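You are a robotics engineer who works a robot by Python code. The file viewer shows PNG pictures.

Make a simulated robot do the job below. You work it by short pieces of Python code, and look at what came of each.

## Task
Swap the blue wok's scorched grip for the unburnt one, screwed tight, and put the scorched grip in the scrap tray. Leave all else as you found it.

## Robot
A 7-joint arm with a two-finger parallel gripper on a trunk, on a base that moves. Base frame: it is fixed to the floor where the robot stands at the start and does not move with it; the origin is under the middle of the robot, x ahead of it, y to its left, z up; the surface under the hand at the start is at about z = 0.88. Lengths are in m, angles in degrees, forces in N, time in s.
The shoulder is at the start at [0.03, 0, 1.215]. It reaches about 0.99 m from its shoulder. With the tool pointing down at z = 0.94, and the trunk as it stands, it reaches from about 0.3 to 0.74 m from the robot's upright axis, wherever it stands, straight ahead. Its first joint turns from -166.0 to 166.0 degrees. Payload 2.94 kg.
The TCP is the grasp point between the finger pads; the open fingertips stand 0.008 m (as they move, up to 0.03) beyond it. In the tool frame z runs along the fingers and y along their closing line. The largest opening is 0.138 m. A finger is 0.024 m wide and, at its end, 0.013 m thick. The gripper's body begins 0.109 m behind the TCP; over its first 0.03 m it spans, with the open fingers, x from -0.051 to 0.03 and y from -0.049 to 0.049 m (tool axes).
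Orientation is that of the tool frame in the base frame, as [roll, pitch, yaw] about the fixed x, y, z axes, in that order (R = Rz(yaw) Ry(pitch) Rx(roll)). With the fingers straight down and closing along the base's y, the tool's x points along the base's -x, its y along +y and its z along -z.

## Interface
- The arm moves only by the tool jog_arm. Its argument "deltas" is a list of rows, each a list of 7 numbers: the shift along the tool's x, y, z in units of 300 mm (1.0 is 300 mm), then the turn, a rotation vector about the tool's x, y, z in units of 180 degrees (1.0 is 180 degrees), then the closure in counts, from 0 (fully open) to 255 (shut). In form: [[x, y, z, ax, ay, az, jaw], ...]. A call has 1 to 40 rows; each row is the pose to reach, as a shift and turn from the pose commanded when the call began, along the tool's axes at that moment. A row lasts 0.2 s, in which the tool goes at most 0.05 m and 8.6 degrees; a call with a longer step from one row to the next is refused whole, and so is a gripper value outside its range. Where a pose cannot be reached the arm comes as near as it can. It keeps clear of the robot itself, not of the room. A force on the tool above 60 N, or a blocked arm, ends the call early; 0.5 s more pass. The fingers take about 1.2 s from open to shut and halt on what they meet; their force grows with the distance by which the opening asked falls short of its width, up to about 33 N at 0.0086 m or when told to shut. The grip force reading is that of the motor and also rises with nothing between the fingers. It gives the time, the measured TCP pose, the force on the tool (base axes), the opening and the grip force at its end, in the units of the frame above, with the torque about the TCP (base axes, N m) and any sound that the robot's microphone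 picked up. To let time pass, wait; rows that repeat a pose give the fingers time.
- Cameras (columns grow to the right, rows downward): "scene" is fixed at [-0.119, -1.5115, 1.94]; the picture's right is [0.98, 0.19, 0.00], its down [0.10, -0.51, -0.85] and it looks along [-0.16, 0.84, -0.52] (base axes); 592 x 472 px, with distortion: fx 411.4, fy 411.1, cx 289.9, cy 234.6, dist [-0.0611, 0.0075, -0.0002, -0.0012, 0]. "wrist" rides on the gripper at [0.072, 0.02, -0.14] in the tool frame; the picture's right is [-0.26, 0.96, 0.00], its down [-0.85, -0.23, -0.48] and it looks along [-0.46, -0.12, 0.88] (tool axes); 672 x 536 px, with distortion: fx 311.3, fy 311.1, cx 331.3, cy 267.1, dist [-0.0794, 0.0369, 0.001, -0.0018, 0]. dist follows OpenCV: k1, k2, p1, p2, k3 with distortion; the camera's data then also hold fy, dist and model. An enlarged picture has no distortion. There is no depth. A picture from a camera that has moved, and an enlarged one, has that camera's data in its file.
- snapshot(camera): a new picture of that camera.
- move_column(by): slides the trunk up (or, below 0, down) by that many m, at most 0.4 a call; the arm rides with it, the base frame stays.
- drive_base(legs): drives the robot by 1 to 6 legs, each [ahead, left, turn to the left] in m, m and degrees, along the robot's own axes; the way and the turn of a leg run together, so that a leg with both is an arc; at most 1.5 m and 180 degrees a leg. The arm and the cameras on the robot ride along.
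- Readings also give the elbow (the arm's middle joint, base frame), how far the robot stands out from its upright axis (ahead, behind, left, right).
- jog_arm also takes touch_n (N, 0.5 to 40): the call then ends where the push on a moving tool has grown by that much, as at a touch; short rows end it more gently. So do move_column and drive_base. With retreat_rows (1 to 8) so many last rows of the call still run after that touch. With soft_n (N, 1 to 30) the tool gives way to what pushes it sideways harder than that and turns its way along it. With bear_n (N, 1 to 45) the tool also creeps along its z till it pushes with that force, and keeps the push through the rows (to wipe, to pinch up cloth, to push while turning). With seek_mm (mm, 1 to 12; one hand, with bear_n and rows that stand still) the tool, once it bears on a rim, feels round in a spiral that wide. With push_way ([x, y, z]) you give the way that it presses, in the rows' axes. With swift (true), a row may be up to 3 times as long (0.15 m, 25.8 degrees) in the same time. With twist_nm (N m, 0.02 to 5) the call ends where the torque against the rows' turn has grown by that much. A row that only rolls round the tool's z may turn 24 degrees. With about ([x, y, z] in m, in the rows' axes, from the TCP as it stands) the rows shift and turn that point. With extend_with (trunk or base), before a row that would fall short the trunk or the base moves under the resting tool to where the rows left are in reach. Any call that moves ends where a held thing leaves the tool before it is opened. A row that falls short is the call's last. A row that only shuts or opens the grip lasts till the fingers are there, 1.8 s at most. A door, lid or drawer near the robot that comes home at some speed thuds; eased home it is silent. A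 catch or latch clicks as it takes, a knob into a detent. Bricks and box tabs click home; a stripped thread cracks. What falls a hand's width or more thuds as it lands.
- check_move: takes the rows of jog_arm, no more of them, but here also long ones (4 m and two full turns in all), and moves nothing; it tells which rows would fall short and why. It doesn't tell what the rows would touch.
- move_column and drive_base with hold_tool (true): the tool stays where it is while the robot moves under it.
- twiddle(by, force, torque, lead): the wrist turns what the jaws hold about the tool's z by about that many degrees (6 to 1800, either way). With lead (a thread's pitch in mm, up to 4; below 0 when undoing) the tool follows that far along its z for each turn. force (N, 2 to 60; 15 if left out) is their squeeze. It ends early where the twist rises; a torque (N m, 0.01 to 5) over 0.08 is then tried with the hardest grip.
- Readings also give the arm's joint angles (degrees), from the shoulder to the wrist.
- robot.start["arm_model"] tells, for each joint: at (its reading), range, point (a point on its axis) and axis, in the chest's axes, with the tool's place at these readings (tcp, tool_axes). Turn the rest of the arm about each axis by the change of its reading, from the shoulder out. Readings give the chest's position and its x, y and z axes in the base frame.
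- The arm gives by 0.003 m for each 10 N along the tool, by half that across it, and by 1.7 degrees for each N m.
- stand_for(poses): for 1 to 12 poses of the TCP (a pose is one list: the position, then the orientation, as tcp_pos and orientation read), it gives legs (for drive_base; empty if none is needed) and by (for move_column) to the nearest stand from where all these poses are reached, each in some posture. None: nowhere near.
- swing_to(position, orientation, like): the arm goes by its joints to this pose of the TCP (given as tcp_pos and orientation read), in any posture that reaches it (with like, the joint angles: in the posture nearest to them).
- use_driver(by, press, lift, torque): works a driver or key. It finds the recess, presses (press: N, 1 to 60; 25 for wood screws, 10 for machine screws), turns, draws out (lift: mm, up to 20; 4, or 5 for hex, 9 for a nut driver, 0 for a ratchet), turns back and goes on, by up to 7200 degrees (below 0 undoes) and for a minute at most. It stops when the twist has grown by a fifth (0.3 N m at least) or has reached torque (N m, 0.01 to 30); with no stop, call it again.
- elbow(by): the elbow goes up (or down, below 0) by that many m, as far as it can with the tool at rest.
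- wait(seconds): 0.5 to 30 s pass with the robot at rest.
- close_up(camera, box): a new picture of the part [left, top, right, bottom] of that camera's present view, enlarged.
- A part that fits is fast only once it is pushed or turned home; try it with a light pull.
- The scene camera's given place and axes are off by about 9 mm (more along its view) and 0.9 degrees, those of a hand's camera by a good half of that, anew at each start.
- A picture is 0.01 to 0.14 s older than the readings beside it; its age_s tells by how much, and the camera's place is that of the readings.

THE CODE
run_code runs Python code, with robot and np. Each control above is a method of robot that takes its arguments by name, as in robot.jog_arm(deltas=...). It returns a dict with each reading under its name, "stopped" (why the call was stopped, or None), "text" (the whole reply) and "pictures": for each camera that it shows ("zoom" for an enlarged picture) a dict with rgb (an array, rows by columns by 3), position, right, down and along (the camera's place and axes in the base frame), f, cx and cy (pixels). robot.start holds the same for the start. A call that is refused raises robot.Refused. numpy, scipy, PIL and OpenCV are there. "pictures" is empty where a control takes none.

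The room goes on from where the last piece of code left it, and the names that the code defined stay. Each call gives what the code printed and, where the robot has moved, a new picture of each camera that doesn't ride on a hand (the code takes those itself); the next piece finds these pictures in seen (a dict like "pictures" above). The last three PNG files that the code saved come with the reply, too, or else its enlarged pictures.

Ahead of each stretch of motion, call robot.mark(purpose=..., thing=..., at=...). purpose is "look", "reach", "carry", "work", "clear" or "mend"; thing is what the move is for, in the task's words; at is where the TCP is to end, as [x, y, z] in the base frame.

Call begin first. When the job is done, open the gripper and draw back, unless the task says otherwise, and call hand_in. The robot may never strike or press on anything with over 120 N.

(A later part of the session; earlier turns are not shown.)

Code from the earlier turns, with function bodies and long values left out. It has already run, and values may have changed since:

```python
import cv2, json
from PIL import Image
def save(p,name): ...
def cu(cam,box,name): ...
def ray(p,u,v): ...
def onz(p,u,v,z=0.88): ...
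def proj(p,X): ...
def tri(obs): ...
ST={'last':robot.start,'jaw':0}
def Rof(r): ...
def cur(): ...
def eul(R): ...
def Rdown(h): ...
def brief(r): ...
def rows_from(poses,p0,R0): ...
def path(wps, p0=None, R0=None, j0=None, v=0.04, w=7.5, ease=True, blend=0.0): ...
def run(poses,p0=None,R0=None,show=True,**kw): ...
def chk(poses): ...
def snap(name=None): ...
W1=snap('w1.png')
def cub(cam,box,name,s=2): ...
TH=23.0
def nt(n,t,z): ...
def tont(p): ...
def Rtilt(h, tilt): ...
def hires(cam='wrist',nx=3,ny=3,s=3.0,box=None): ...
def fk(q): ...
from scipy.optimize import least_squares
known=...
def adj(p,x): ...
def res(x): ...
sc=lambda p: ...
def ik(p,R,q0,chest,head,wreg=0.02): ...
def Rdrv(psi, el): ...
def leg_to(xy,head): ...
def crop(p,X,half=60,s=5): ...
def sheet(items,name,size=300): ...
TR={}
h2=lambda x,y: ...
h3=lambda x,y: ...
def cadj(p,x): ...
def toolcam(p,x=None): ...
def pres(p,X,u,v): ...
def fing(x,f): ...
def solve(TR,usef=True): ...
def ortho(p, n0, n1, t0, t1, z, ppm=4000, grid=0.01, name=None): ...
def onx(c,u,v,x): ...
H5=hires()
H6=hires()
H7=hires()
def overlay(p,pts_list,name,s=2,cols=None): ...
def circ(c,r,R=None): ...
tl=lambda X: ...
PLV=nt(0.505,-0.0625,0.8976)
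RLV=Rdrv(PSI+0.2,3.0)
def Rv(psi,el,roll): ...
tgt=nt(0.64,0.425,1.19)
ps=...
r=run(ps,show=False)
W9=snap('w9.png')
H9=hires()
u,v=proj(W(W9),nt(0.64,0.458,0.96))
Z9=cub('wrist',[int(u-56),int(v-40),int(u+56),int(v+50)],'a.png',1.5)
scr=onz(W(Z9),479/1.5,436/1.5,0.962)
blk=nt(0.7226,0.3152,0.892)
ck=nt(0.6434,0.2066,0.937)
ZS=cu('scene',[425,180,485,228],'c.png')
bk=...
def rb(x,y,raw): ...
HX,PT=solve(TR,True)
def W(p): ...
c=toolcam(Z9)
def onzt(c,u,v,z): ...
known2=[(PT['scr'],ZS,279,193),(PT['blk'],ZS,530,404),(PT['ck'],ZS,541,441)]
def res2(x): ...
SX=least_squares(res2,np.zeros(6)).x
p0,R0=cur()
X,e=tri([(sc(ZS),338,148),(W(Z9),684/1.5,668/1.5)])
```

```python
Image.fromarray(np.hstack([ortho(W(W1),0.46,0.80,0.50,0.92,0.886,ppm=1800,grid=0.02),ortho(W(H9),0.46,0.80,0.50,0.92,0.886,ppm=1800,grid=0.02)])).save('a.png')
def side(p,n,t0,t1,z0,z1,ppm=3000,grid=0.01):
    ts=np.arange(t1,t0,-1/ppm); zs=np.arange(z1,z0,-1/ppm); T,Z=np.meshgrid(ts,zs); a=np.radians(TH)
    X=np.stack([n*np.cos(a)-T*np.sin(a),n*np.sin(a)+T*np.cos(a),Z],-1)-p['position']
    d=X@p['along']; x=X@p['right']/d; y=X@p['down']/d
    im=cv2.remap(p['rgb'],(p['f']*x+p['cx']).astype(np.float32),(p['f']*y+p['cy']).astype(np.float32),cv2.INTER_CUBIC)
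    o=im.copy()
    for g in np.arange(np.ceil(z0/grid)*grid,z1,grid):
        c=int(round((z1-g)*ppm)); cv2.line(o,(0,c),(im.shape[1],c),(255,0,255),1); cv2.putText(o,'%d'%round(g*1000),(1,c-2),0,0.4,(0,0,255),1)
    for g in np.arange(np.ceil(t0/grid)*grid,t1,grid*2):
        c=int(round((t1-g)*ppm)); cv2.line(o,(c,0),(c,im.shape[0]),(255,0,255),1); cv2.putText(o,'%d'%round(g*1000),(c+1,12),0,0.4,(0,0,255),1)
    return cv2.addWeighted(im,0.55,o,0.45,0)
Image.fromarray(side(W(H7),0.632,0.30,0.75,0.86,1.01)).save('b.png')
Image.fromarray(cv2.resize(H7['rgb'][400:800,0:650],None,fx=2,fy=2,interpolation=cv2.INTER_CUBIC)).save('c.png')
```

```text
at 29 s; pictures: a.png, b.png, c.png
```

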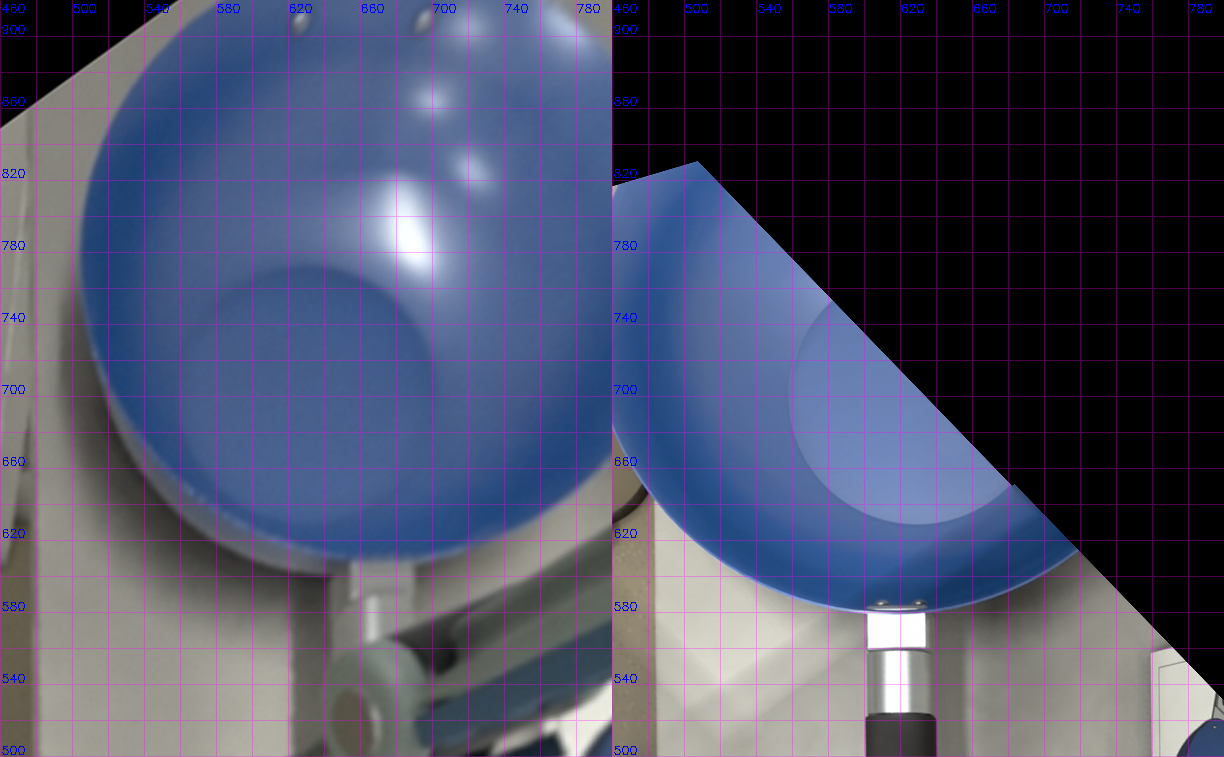

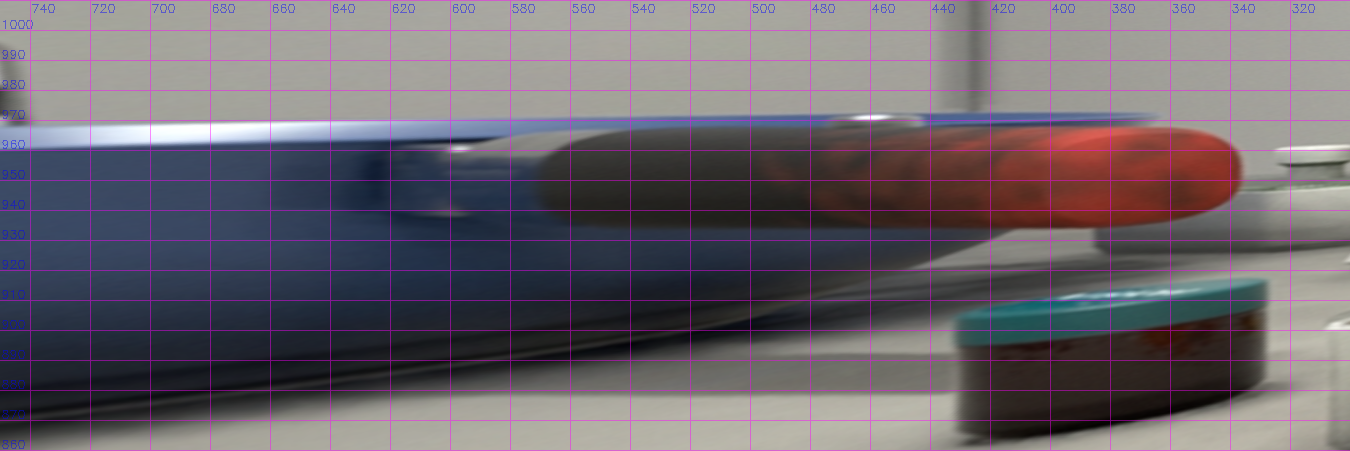

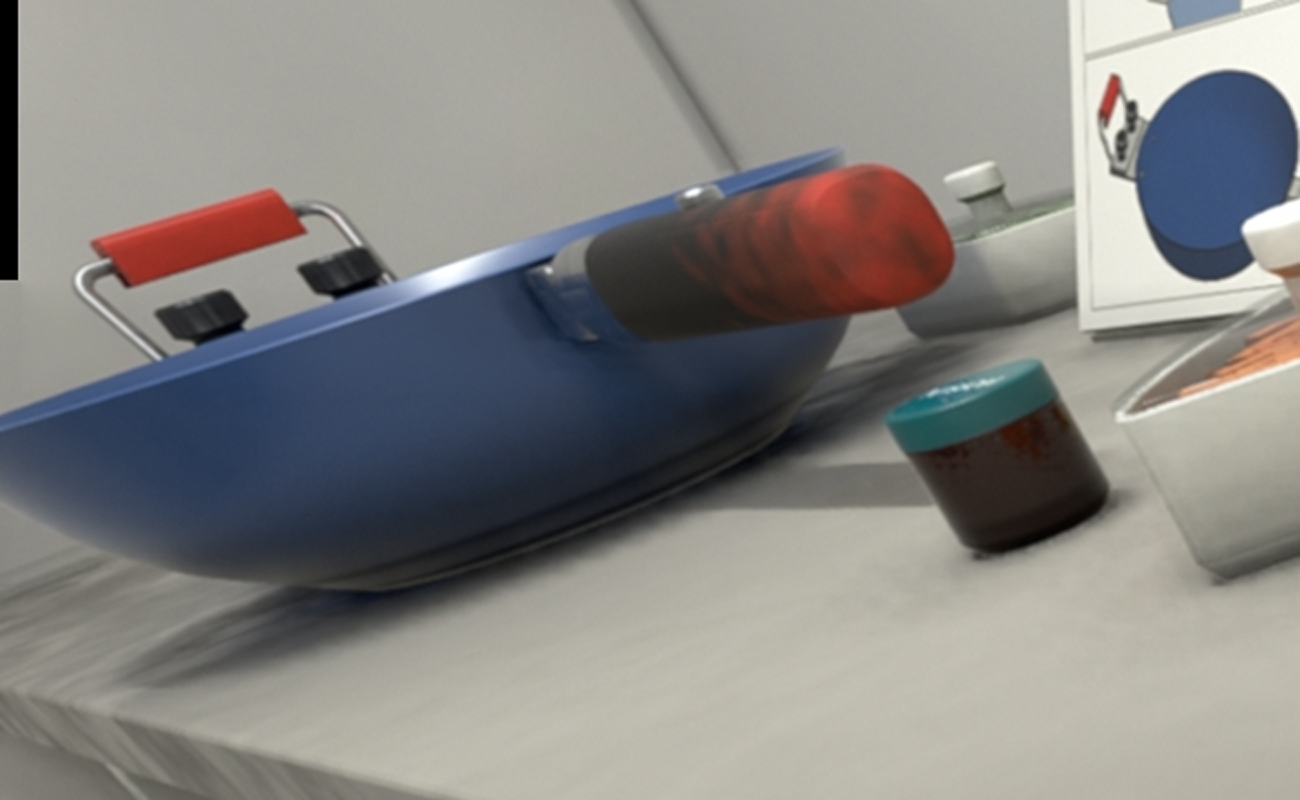

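```python
TIP=np.array([-0.003,0.0007,0.1775]); SCR=PT['scr'].copy()
Rd=Rdown(-20)
tgt=SCR+[0,0,0.007]-Rd.apply(TIP)
p0,R0=cur()
ps=path([(tgt+[0,0,0.018],Rdown(-35),255),(tgt,Rd,255)],v=0.012,w=8)
chk(ps)
robot.mark(purpose='reach',thing="screw of the scorched grip",at=tgt.tolist())
r=run(ps,show=False); brief(r); print(cur()[0]-tgt)
W10=snap(); H10=hires()
u,v=proj(W(W10),SCR)
Z10=cub('wrist',[int(u-40),int(v-30),int(u+40),int(v+34)],'a.png',1.5)
ZS=cub('scene',[435,182,475,214],'b.png',1.5)
print(proj(W(Z10),SCR)*1.5, proj(sc(ZS),SCR)*1.5, proj(sc(ZS),cur()[0]+cur()[1].apply(TIP))*1.5)
```

```text
every row is in reach
  stopped None
  t 32.0
  tcp_pos [0.4011, 0.6659, 1.1546]
  orientation [-179.8, -0.4, 160.1]
  contact_force [0.5, -0.4, -0.9]
  moment [0.0, 0.03, 0.0]
  grip_width 0.0333
  grasp_force 32.4
  joint angles [-20.5, 33.5, -2.2, 73.3, 1.5, 73.6, 61.0]
  elbow [0.1436, 0.4362, 1.4955]
  trunk travel left (down, up) [-0.435, 0.019]
  robot x, y, heading [-0.0501, 0.2698, 22.8]
[ 0.0001 -0.0015 -0.001 ]
[515.2542 384.3077] [408.5888 386.0467] [408.8837 367.1371]
at 32 s; pictures: scene, a.png, b.png
```

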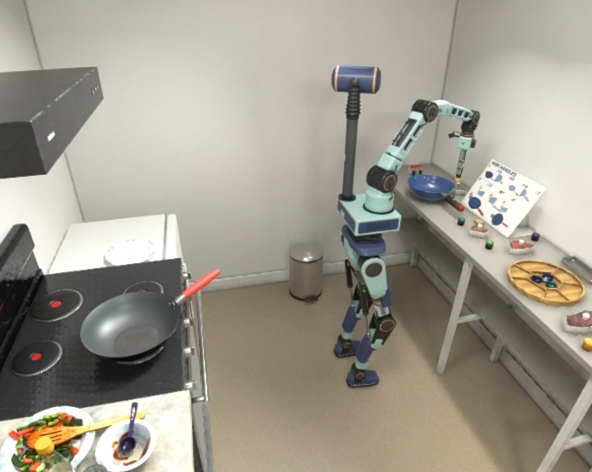

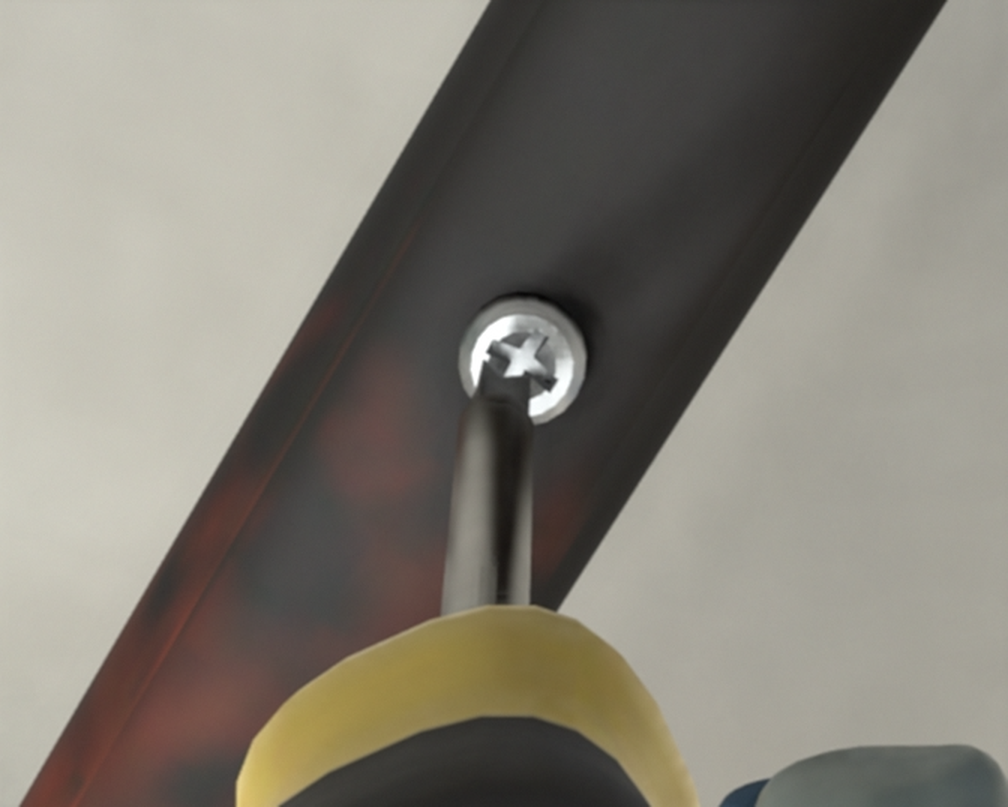

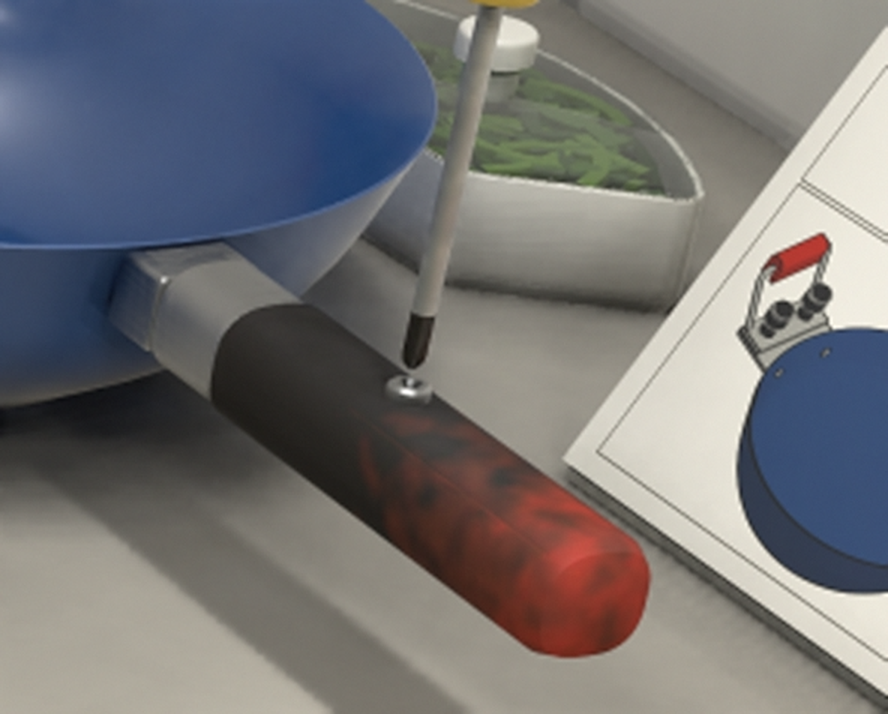

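```python
p0,R0=cur()
Rd=R0
c0=p0+[0.0002,0.0016,0]
ps=[(c0-[0,0,dz],Rd,255) for dz in (0.002,0.004,0.006,0.0075,0.009,0.0105)]
ps+=[ps[-1]]*2
robot.mark(purpose='work',thing="screw of the scorched grip",at=ps[-1][0].tolist())
r=run(ps,touch_n=9); print(cur()[0]-p0)
u,v=proj(W(snap()),SCR)
Z11=cub('wrist',[int(u-40),int(v-30),int(u+40),int(v+34)],'a.png',1.5)
ZS2=cub('scene',[435,182,475,214],'b.png',1.5)
```

```text
t: 33.7
tcp_pos: [0.4016, 0.6666, 1.1475]
orientation: [-179.9, -0.3, 160.0]
contact_force: [0.4, 0.5, 2.6]
mean force: [0.45, 0.04, 3.53]
moment: [-0.03, -0.03, -0.01]
grip_width: 0.0333
grasp_force: 31.8
joint angles: [-20.7, 33.9, -2.3, 73.8, 1.5, 72.5, 61.2]
elbow: [0.1473, 0.4388, 1.4953]
joints allow a turn about the tool's z of: [140.0, -260.0]
trunk travel left (down, up): [-0.435, 0.019]
robot x, y, heading: [-0.0501, 0.2698, 22.8]
stands out: [0.625, 0.283, 0.289, 0.283]
chest position: [-0.0494, 0.2715, 1.2139]
chest axes: [[0.9213, 0.3888, 0.0002], [-0.3888, 0.9213, 0.0001], [-0.0002, -0.0002, 1.0]]
[ 0.0005  0.0007 -0.0071]
at 34 s; pictures: scene, a.png, b.png
```

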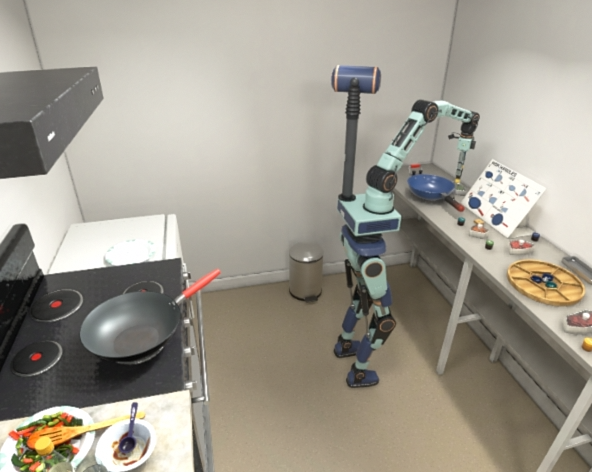

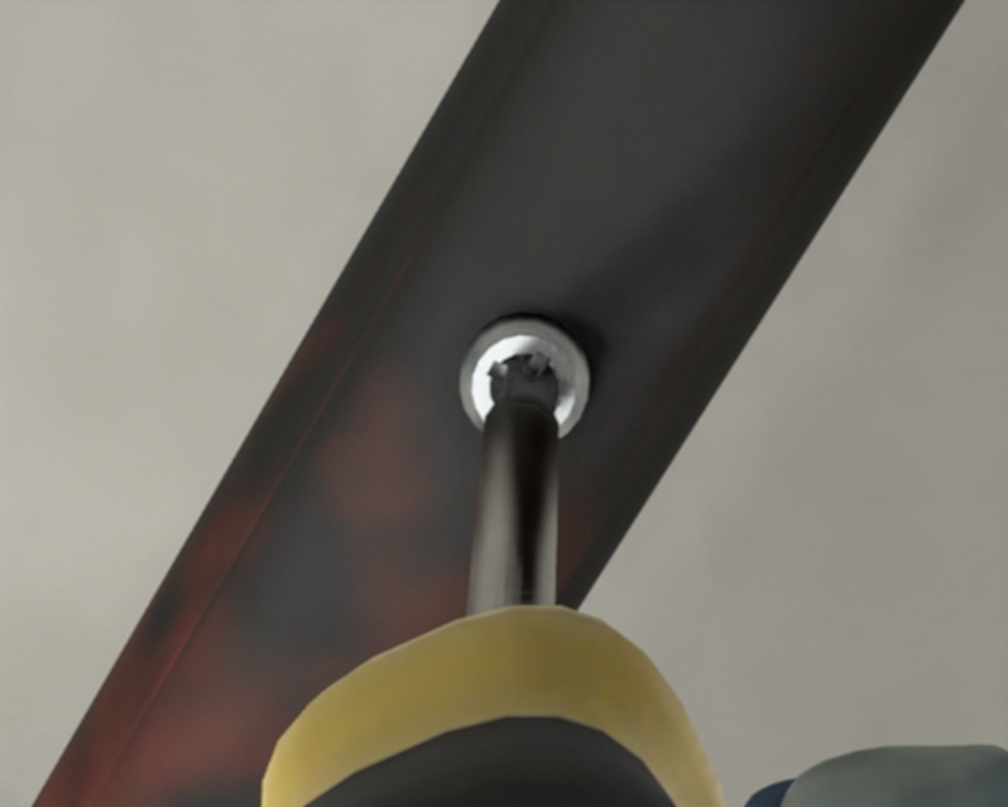

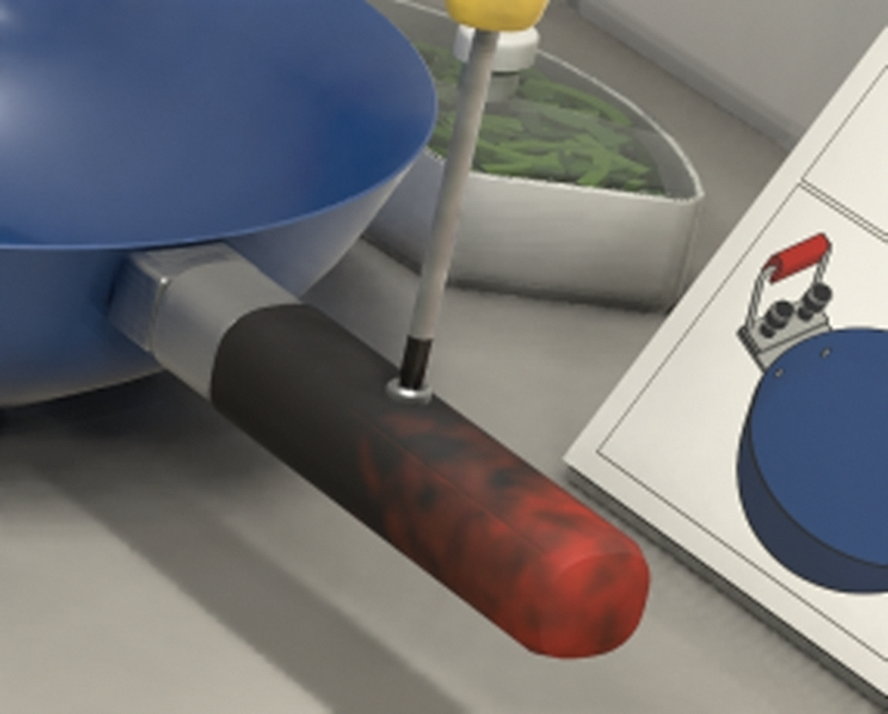

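```python
def dz_rows(dzs,jaw=255): return [[0,0,d/0.3,0,0,0,jaw] for d in dzs]
def jog(rows,show=True,**kw):
    r=robot.jog_arm(deltas=[[float(x) for x in q] for q in rows],**kw); ST['last']=r; ST['jaw']=rows[-1][6]
    if show: print(r['text'].split('joint angles')[0])
    return r
p1,_=cur()
r=jog(dz_rows([0.001,0.002,0.002,0.002,0.002])); print(cur()[0]-p1)
ZS3=cub('scene',[435,182,475,214],'b.png',1.5)
def shift(a,b,box):
    A=cv2.cvtColor(a['rgb'],cv2.COLOR_RGB2GRAY).astype(np.float32);B=cv2.cvtColor(b['rgb'],cv2.COLOR_RGB2GRAY).astype(np.float32)
    x0,y0,x1,y1=box; M=np.eye(2,3,dtype=np.float32)
    cv2.findTransformECC(A[y0:y1,x0:x1],B[y0:y1,x0:x1],M,cv2.MOTION_TRANSLATION,(3,100,1e-6),None,5); return M[:,2]
print(shift(ZS,ZS2,[345,350,440,450]),shift(ZS,ZS3,[345,350,440,450]), 'px/mm',ZS['f']/2430)
```

```text
t: 34.8
tcp_pos: [0.403, 0.6664, 1.145]
orientation: [-179.8, -0.2, 160.0]
contact_force: [0.3, 0.0, 3.4]
mean force: [0.43, -0.3, 3.84]
moment: [-0.07, -0.05, -0.01]
grip_width: 0.0333
grasp_force: 31.6

[ 0.0014 -0.0002 -0.0025]
[-0.0378  0.7253] [-1.9478 10.4282] px/mm 2.4138683127572014
at 35 s; pictures: scene, b.png
```

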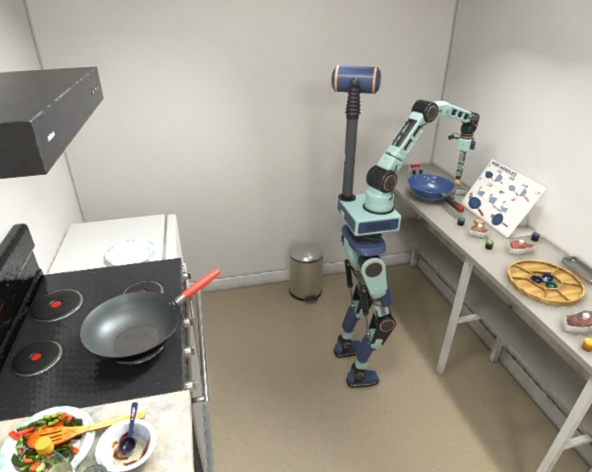

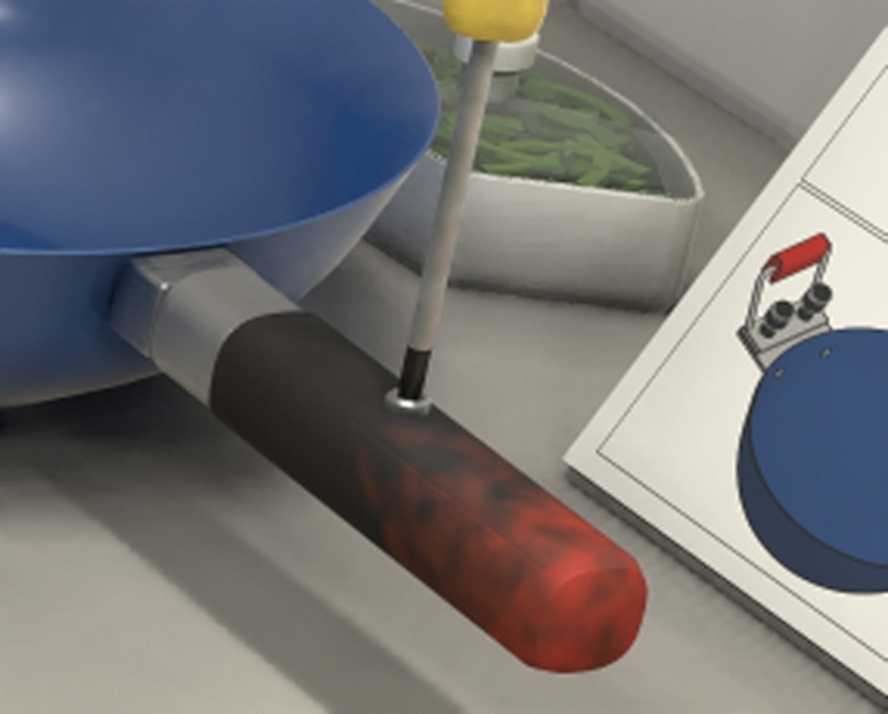

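```python
def turn_rows(angs,dz=None,jaw=255):
    return [[0,0,(0 if dz is None else dz[i])/0.3,0,0,a/180,jaw] for i,a in enumerate(angs)]
robot.mark(purpose='work',thing="screw of the scorched grip",at=cur()[0].tolist())
r=jog(turn_rows(-np.arange(1,19)*6.0),about=TIP.tolist(),twist_nm=0.25)
def look(n=''):
    p0,R0=cur(); u,v=proj(W(snap()),p0+R0.apply(TIP))
    a=cu('wrist',[int(u-40),int(v-30),int(u+40),int(v+34)],'a.png'); b=cu('scene',[435,182,475,214],'b.png')
    print('grip end shift px',shift(ZS,b,[345,350,440,450])); return a,b
a,b=look()
```

```text
t: 38.8
tcp_pos: [0.407, 0.6633, 1.1456]
orientation: [179.7, 0.4, -92.0]
contact_force: [0.0, -0.4, 3.5]
moment: [0.02, 0.02, 0.0]
grip_width: 0.0333
grasp_force: 32.5

grip end shift px [4.3278 7.0597]
at 39 s; pictures: scene, a.png, b.png
```

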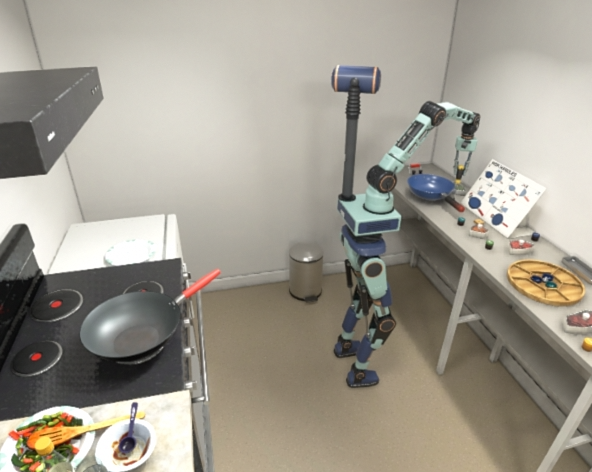

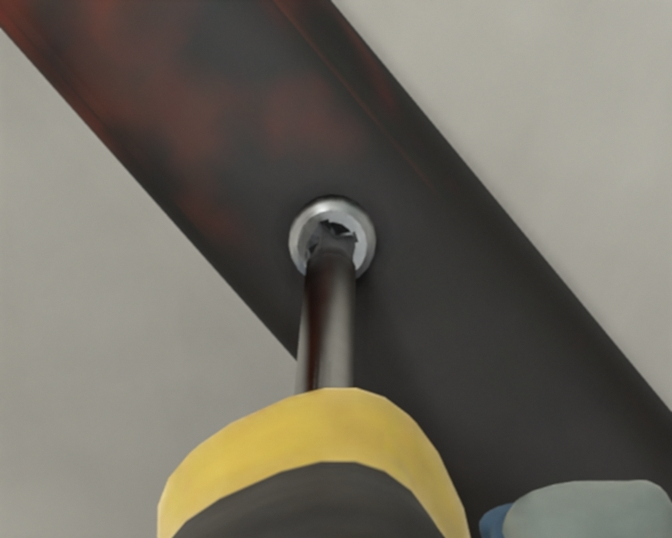

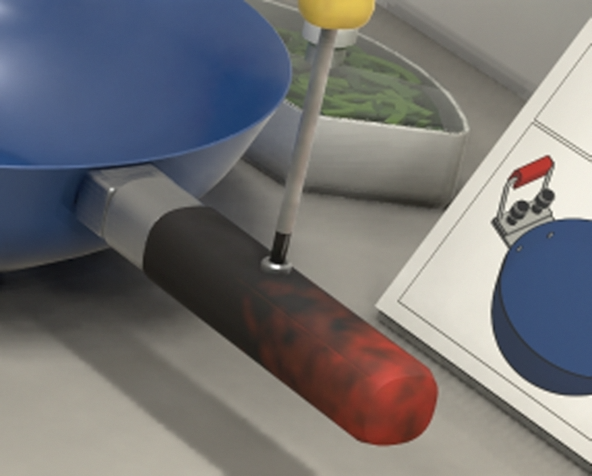

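```python
def headview(p,u,v,half=60,size=600):
    s=size/2/half; M=np.array([[s,0,size/2-s*u],[0,s,size/2-s*v]])
    im=cv2.warpAffine(p['rgb'],M,(size,size),flags=cv2.INTER_CUBIC); return (255*(im/255.)**0.6).astype(np.uint8)
Image.fromarray(np.hstack([headview(Z10,348,240),headview(Z11,350,252),headview(a,332,240)])).save('c.png')
r=robot.wait(seconds=0.5); print(r['text'])
```

```text
t: 39.3
tcp_pos: [0.4069, 0.6634, 1.1458]
orientation: [179.7, 0.4, -92.0]
contact_force: [0.3, -0.1, 4.0]
mean force: [-0.31, -0.1, 3.76]
moment: [0.0, 0.0, 0.01]
grip_width: 0.0333
grasp_force: 32.2
joint angles: [-6.6, 34.9, 19.2, 74.5, -11.1, 72.4, -39.1]
elbow: [0.1738, 0.4084, 1.4913]
trunk travel left (down, up): [-0.435, 0.019]
robot x, y, heading: [-0.0501, 0.2698, 22.8]
stands out: [0.627, 0.283, 0.289, 0.283]
chest position: [-0.0495, 0.2714, 1.2138]
chest axes: [[0.9213, 0.3888, 0.0004], [-0.3888, 0.9213, 0.0001], [-0.0003, -0.0003, 1.0]]
at 39 s; pictures: scene, c.png
```

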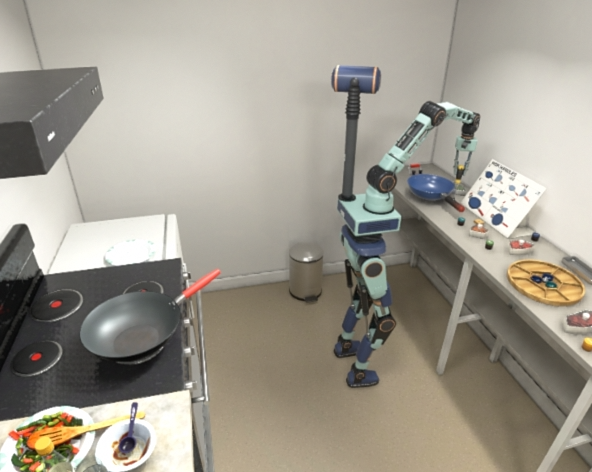

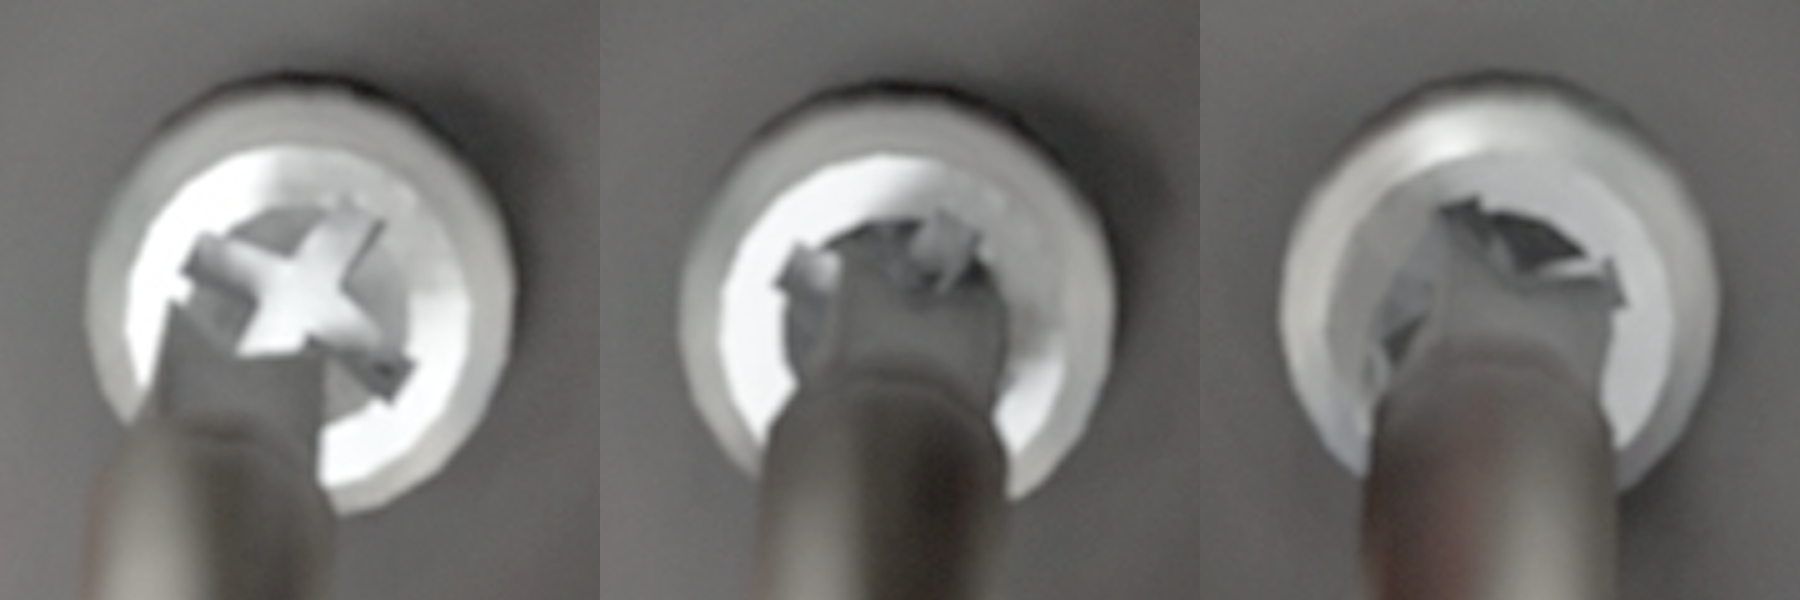

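```python
def tipw():
    p,R=cur(); return p+R.apply(TIP)
print('tip',tont(tipw()),'screw',tont(SCR))
angs=-np.array([12,34,56,78,100,120,130.])
try:
    r=jog(turn_rows(angs,dz=np.linspace(0,-0.0008,7)),about=TIP.tolist())
except robot.Refused as e:
    print('refused',e)
print('tip',tont(tipw()),ST['last']['joint angles'])
a,b=look()
```

```text
tip [0.6341 0.4561 0.9681] screw [0.6326 0.4561 0.9711]
t: 41.2
tcp_pos: [0.4069, 0.6695, 1.1461]
orientation: [179.9, 0.3, 38.1]
contact_force: [0.5, -0.3, 3.8]
moment: [-0.07, 0.0, 0.02]
grip_width: 0.0333
grasp_force: 32.1

tip [0.6326 0.4553 0.9686] [6.7, 41.7, 45.0, 72.2, -28.8, 77.6, -158.3]
grip end shift px [4.971  2.1243]
at 41 s; pictures: scene, a.png, b.png
```

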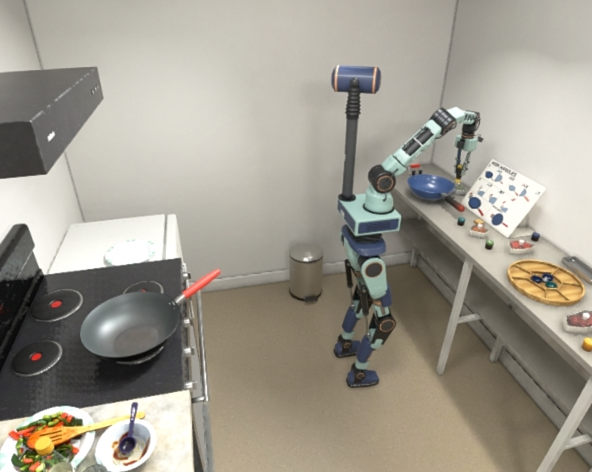

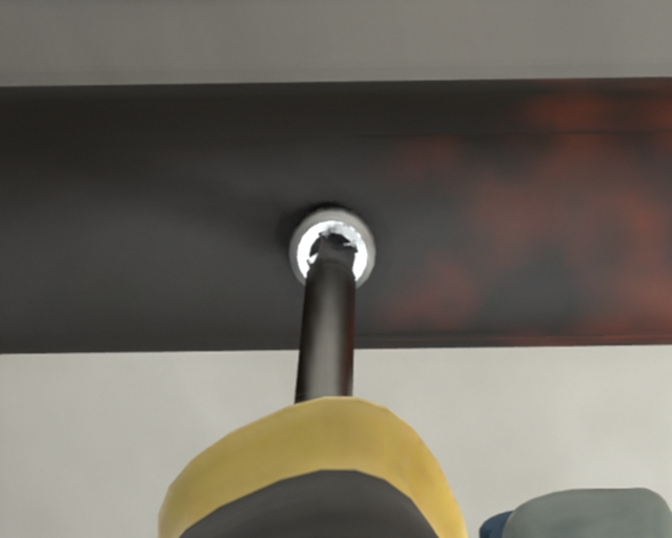

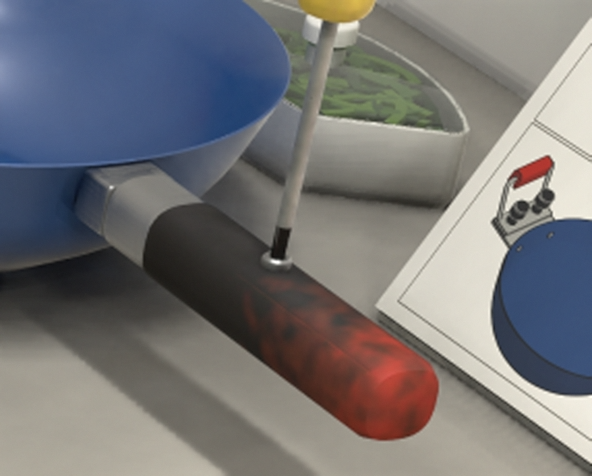

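```python
def prof(total,step=23.5):
    n=int(np.ceil(abs(total)/step+0.9)); w=np.ones(n); w[0]=0.55; w[-1]=0.55
    return np.cumsum(w)/w.sum()*total
E0=tipw().copy()
back=prof(360)
rows=turn_rows([0],[-0.005])+turn_rows(back,[-0.0055]*len(back))
print(robot.check_move(deltas=rows)['text'])
r=jog(rows,about=TIP.tolist())
print('tip',tont(tipw()),ST['last']['joint angles'])
a,b=look()
```

```text
every row is in reach
t: 45.3
tcp_pos: [0.4078, 0.6704, 1.1491]
orientation: [179.7, 0.4, 38.1]
contact_force: [0.3, -0.3, -0.2]
moment: [-0.08, -0.11, 0.01]
grip_width: 0.0333
grasp_force: 32.0

tip [0.6337 0.4551 0.9716] [-36.6, 37.4, -28.7, 72.1, 17.3, 75.1, 173.2]
grip end shift px [ 4.8667 -0.4611]
at 45 s; pictures: scene, a.png, b.png
```

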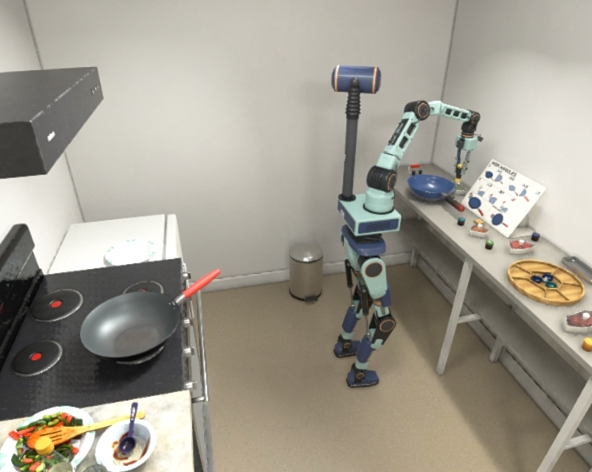

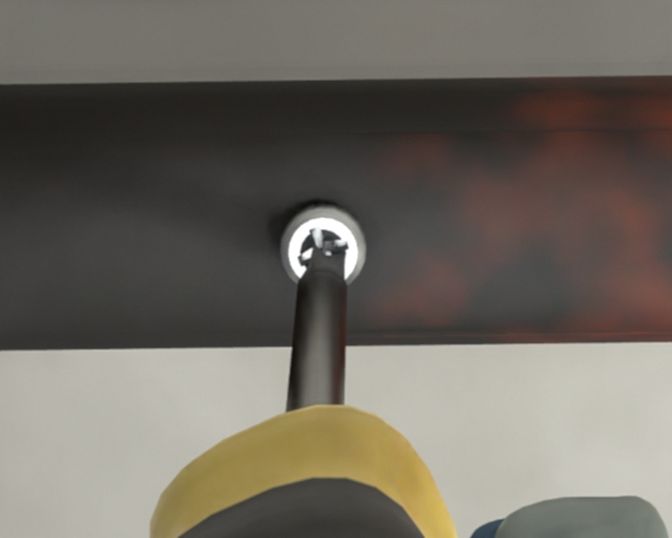

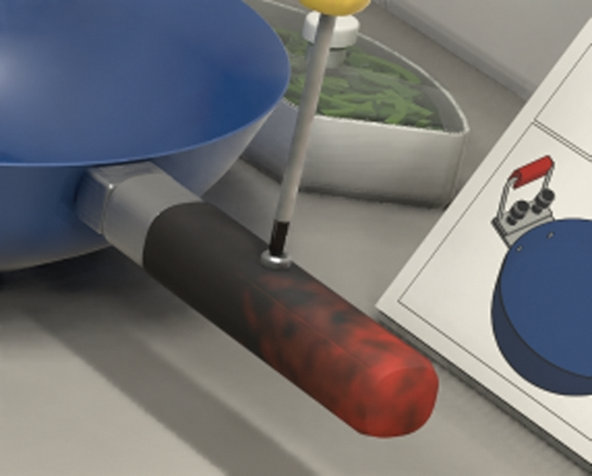

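```python
HB0=b
PITCH=0.0008
def cycle(turn,back,dn=0.0055,up=0.006,pitch=PITCH):
    # bit down, stroke, bit up, roll back
    t=prof(turn); rise=np.abs(t)/360*pitch*(-np.sign(turn))
    rows=turn_rows([0,0],[dn*0.7,dn])+turn_rows(t,dn-rise)
    r=jog(rows,about=TIP.tolist(),show=False); f=r['contact_force'];m=r['moment']; e=tipw()
    print('stroke',r['stopped'],f,m,tont(e),[l for l in r['text'].split('\n') if 'sound' in l.lower() or 'heard' in l.lower()])
    if back:
        bb=prof(back); r=jog(turn_rows([0],[-up])+turn_rows(bb,[-up]*len(bb)),about=TIP.tolist(),show=False)
        print('  back',r['stopped'],r['contact_force'],tont(tipw()),r['joint angles'][6])
    return r
cycle(-320,272)
a1,b1=look()
cycle(-272,272,dn=0.006)
a2,b2=look()
Image.fromarray(np.vstack([np.hstack([headview(x,277,258,30,400) for x in (ZS,HB0,b1,b2)]),np.hstack([headview(x,330,245,60,400) for x in (Z10,a,a1,a2)])])).save('c.png')
```

```text
stroke None [0.5, -0.8, 3.5] [-0.19, -0.09, -0.03] [0.6323 0.4557 0.9685] []
  back None [-0.2, 0.4, -1.0] [0.6325 0.4567 0.9738] 128.6
grip end shift px [ 2.6256 -0.2913]
stroke None [0.1, -0.6, 4.0] [-0.07, 0.02, 0.0] [0.6345 0.4546 0.9705] []
  back None [0.3, -0.5, 3.3] [0.6322 0.4559 0.9736] 128.5
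grip end shift px [ 6.7509 -0.7398]
at 59 s; pictures: scene, a.png, b.png, c.png
```

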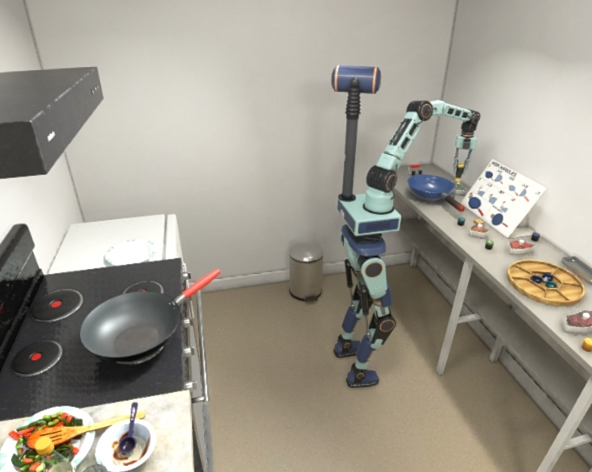

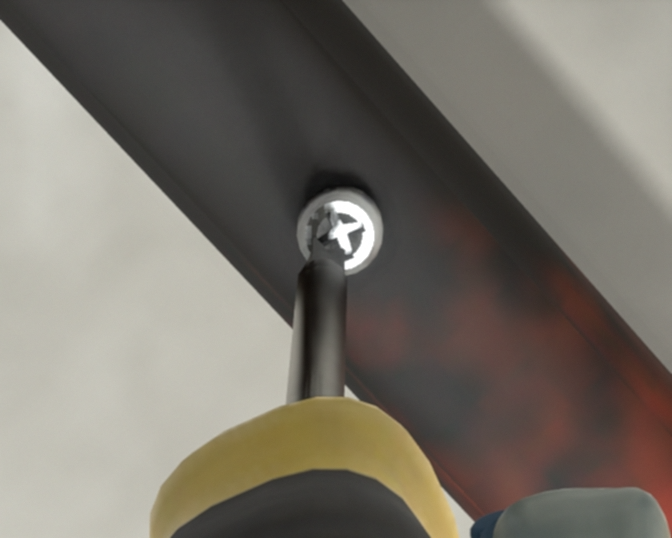

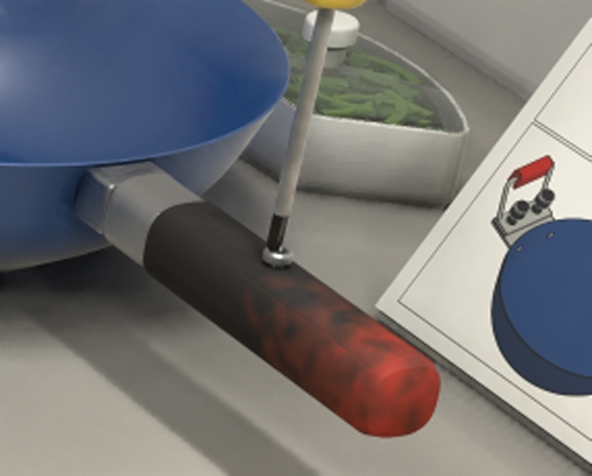

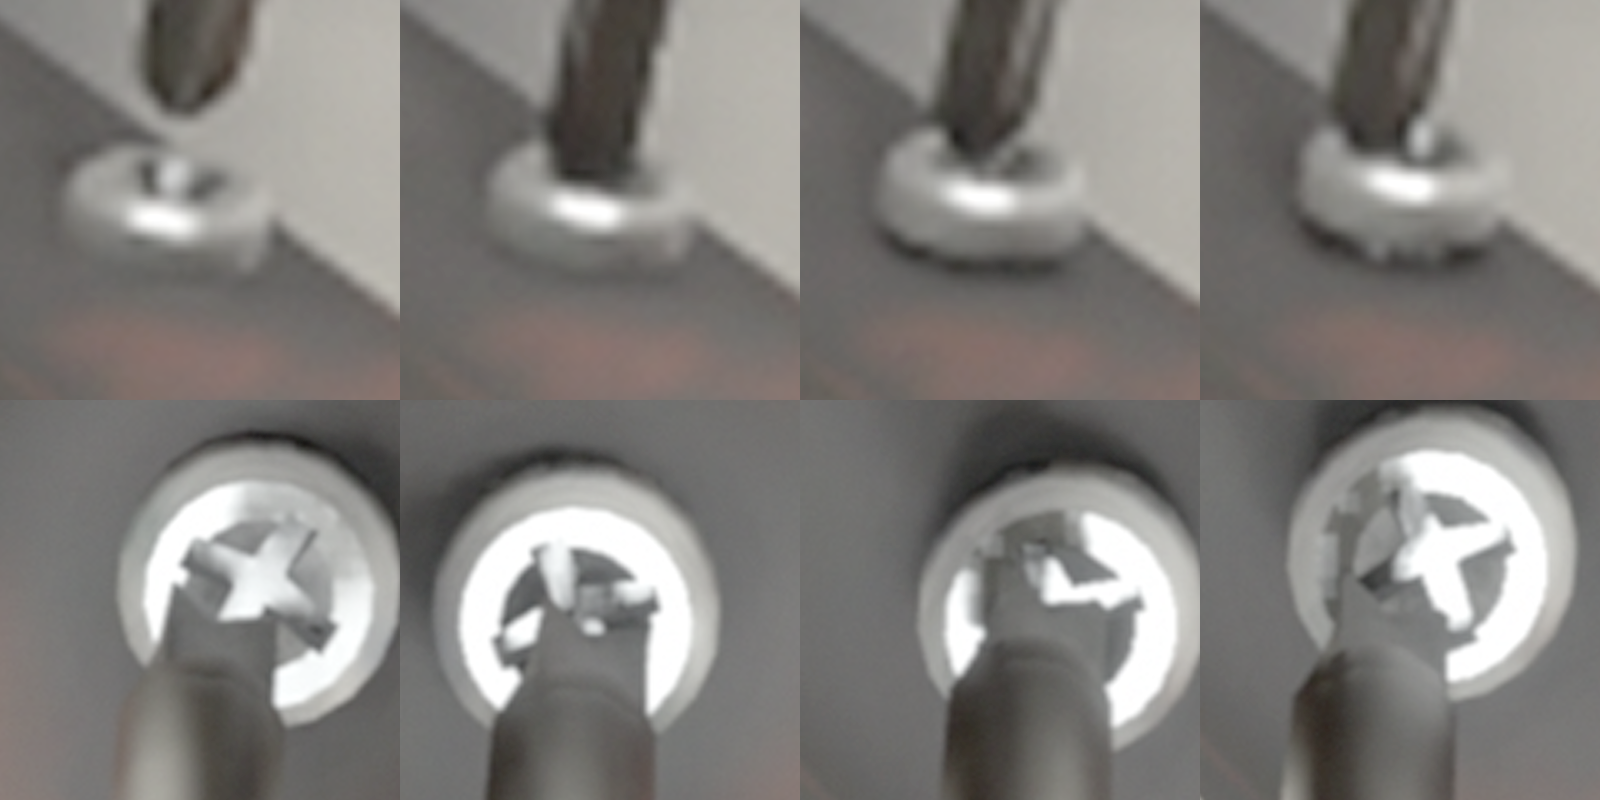

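```python
print('screw now',tont(onz(W(a2),340,231,0.9732)))
p0,R0=cur()
ps=path([(p0+[0,0,0.035],R0,255),(nt(0.62,0.25,1.17),Rv(34,68,15),255),(nt(0.535,0.0,1.04),Rv(34,25,3),255),(PLV+[0,0,0.04],Rv(34.2,5,0),255),(PLV+[0,0,0.007],RLV,255)],v=0.045,w=7.5,blend=0.8)
chk(ps)
robot.mark(purpose='carry',thing='screwdriver',at=PLV.tolist())
r=run(ps,show=False); brief(r)
r=run(path([(PLV-[0,0,0.003],RLV,255)],v=0.004,ease=False),touch_n=2.0,show=False); brief(r); print(tont(cur()[0]))
F=cu('wrist',[245,170,415,325],'b.png')
overlay(toolcam(F),[[[0,0,z] for z in np.linspace(-0.024,0.18,10)],circ([0,0,-0.014],0.0165),circ([0,0,0.028],0.0165),circ([0,0,0.07],0.013),circ([0,0,0.163],0.003),[[0,0,0.178]]],'b.png',1);
```

```text
screw now [0.6346 0.4578 0.9732]
every row is in reach
  stopped None
  t 64.2
  tcp_pos [0.4896, 0.1407, 0.9033]
  orientation [176.7, -87.3, 60.4]
  contact_force [0.1, 0.2, -0.5]
  moment [-0.03, 0.05, 0.01]
  grip_width 0.0332
  grasp_force 31.8
  joint angles [62.5, 82.4, -8.5, 76.9, 84.6, 98.1, 19.5]
  elbow [0.2523, 0.049, 1.2281]
  trunk travel left (down, up) [-0.435, 0.019]
  robot x, y, heading [-0.0501, 0.2698, 22.8]
  stopped stopped in row 3: the force on the tool changed by as much as was asked; the commanded pose now lies on the row's line, as far along as the tool got
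  t 65.5
  tcp_pos [0.4889, 0.1393, 0.898]
  orientation [175.6, -87.4, 61.7]
  contact_force [-0.2, -0.1, 0.0]
  moment [-0.01, -0.02, -0.02]
  grip_width 0.0332
  grasp_force 31.4
  joint angles [61.9, 84.8, -9.6, 74.6, 85.8, 99.0, 19.4]
  elbow [0.2564, 0.0498, 1.2222]
  trunk travel left (down, up) [-0.443, 0.011]
  robot x, y, heading [-0.0501, 0.2698, 22.8]
[ 0.5045 -0.0628  0.898 ]
at 66 s; pictures: scene, b.png
```

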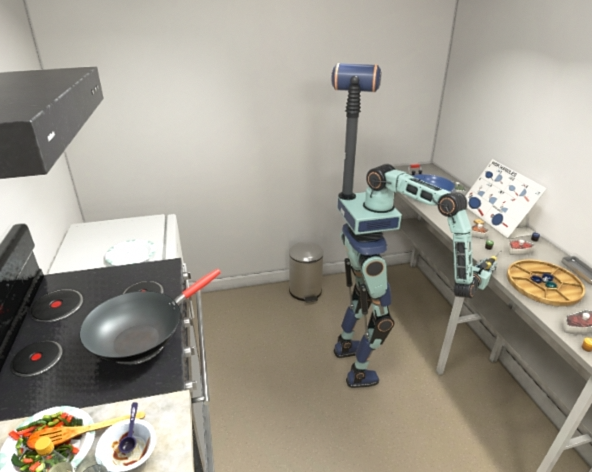

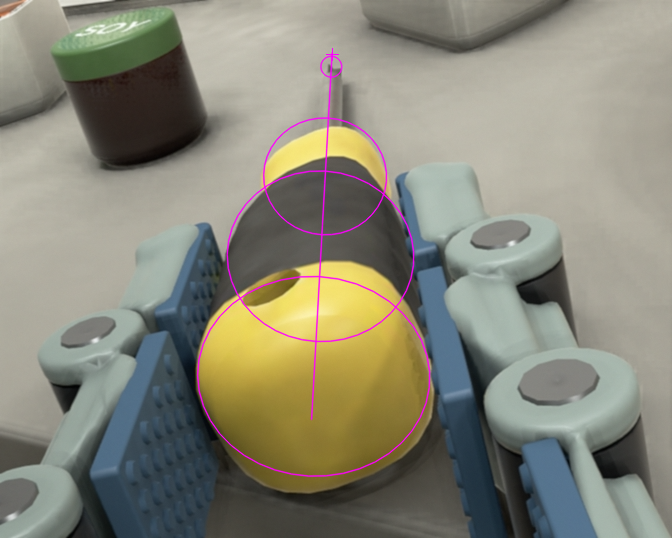

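```python
p0,R0=cur()
robot.mark(purpose='clear',thing='screwdriver',at=(p0+[0,0,0.05]).tolist())
ps=[(p0,R0,170)]
r=run(ps,show=False)
HP=hires()
SC1=nt(0.6346,0.4578,0.9732)
tgt=SC1+[0,0,0.05]
p0,R0=cur()
ps=path([(p0+[0,0,0.05],Rv(34,8,0),170),(nt(0.55,0.05,1.02),Rv(34,35,5),190),(nt(0.625,0.36,1.06),Rv(34,80,45),212),(tgt,Rv(34,90,56),212)],v=0.045,w=7.5,blend=0.8)
chk(ps)
robot.mark(purpose='reach',thing="screw of the scorched grip",at=tgt.tolist())
r=run(ps,show=False); brief(r)
W12=snap('w12.png'); H12=hires()
F12=cub('wrist',[270,200,390,296],'a.png',1.8)
```

```text
every row is in reach
  stopped None
  t 70.0
  tcp_pos [0.4066, 0.6695, 1.021]
  orientation [179.9, 0.2, 112.9]
  contact_force [-0.3, -1.1, -0.1]
  moment [-0.02, 0.02, 0.03]
  grip_width 0.0237
  grasp_force 0.0
  joint angles [-37.0, 45.6, -27.6, 82.0, 22.6, 57.9, 94.4]
  elbow [0.1349, 0.5139, 1.4521]
  trunk travel left (down, up) [-0.443, 0.011]
  robot x, y, heading [-0.0501, 0.2698, 22.8]
at 70 s; pictures: scene, w12.png, a.png
```

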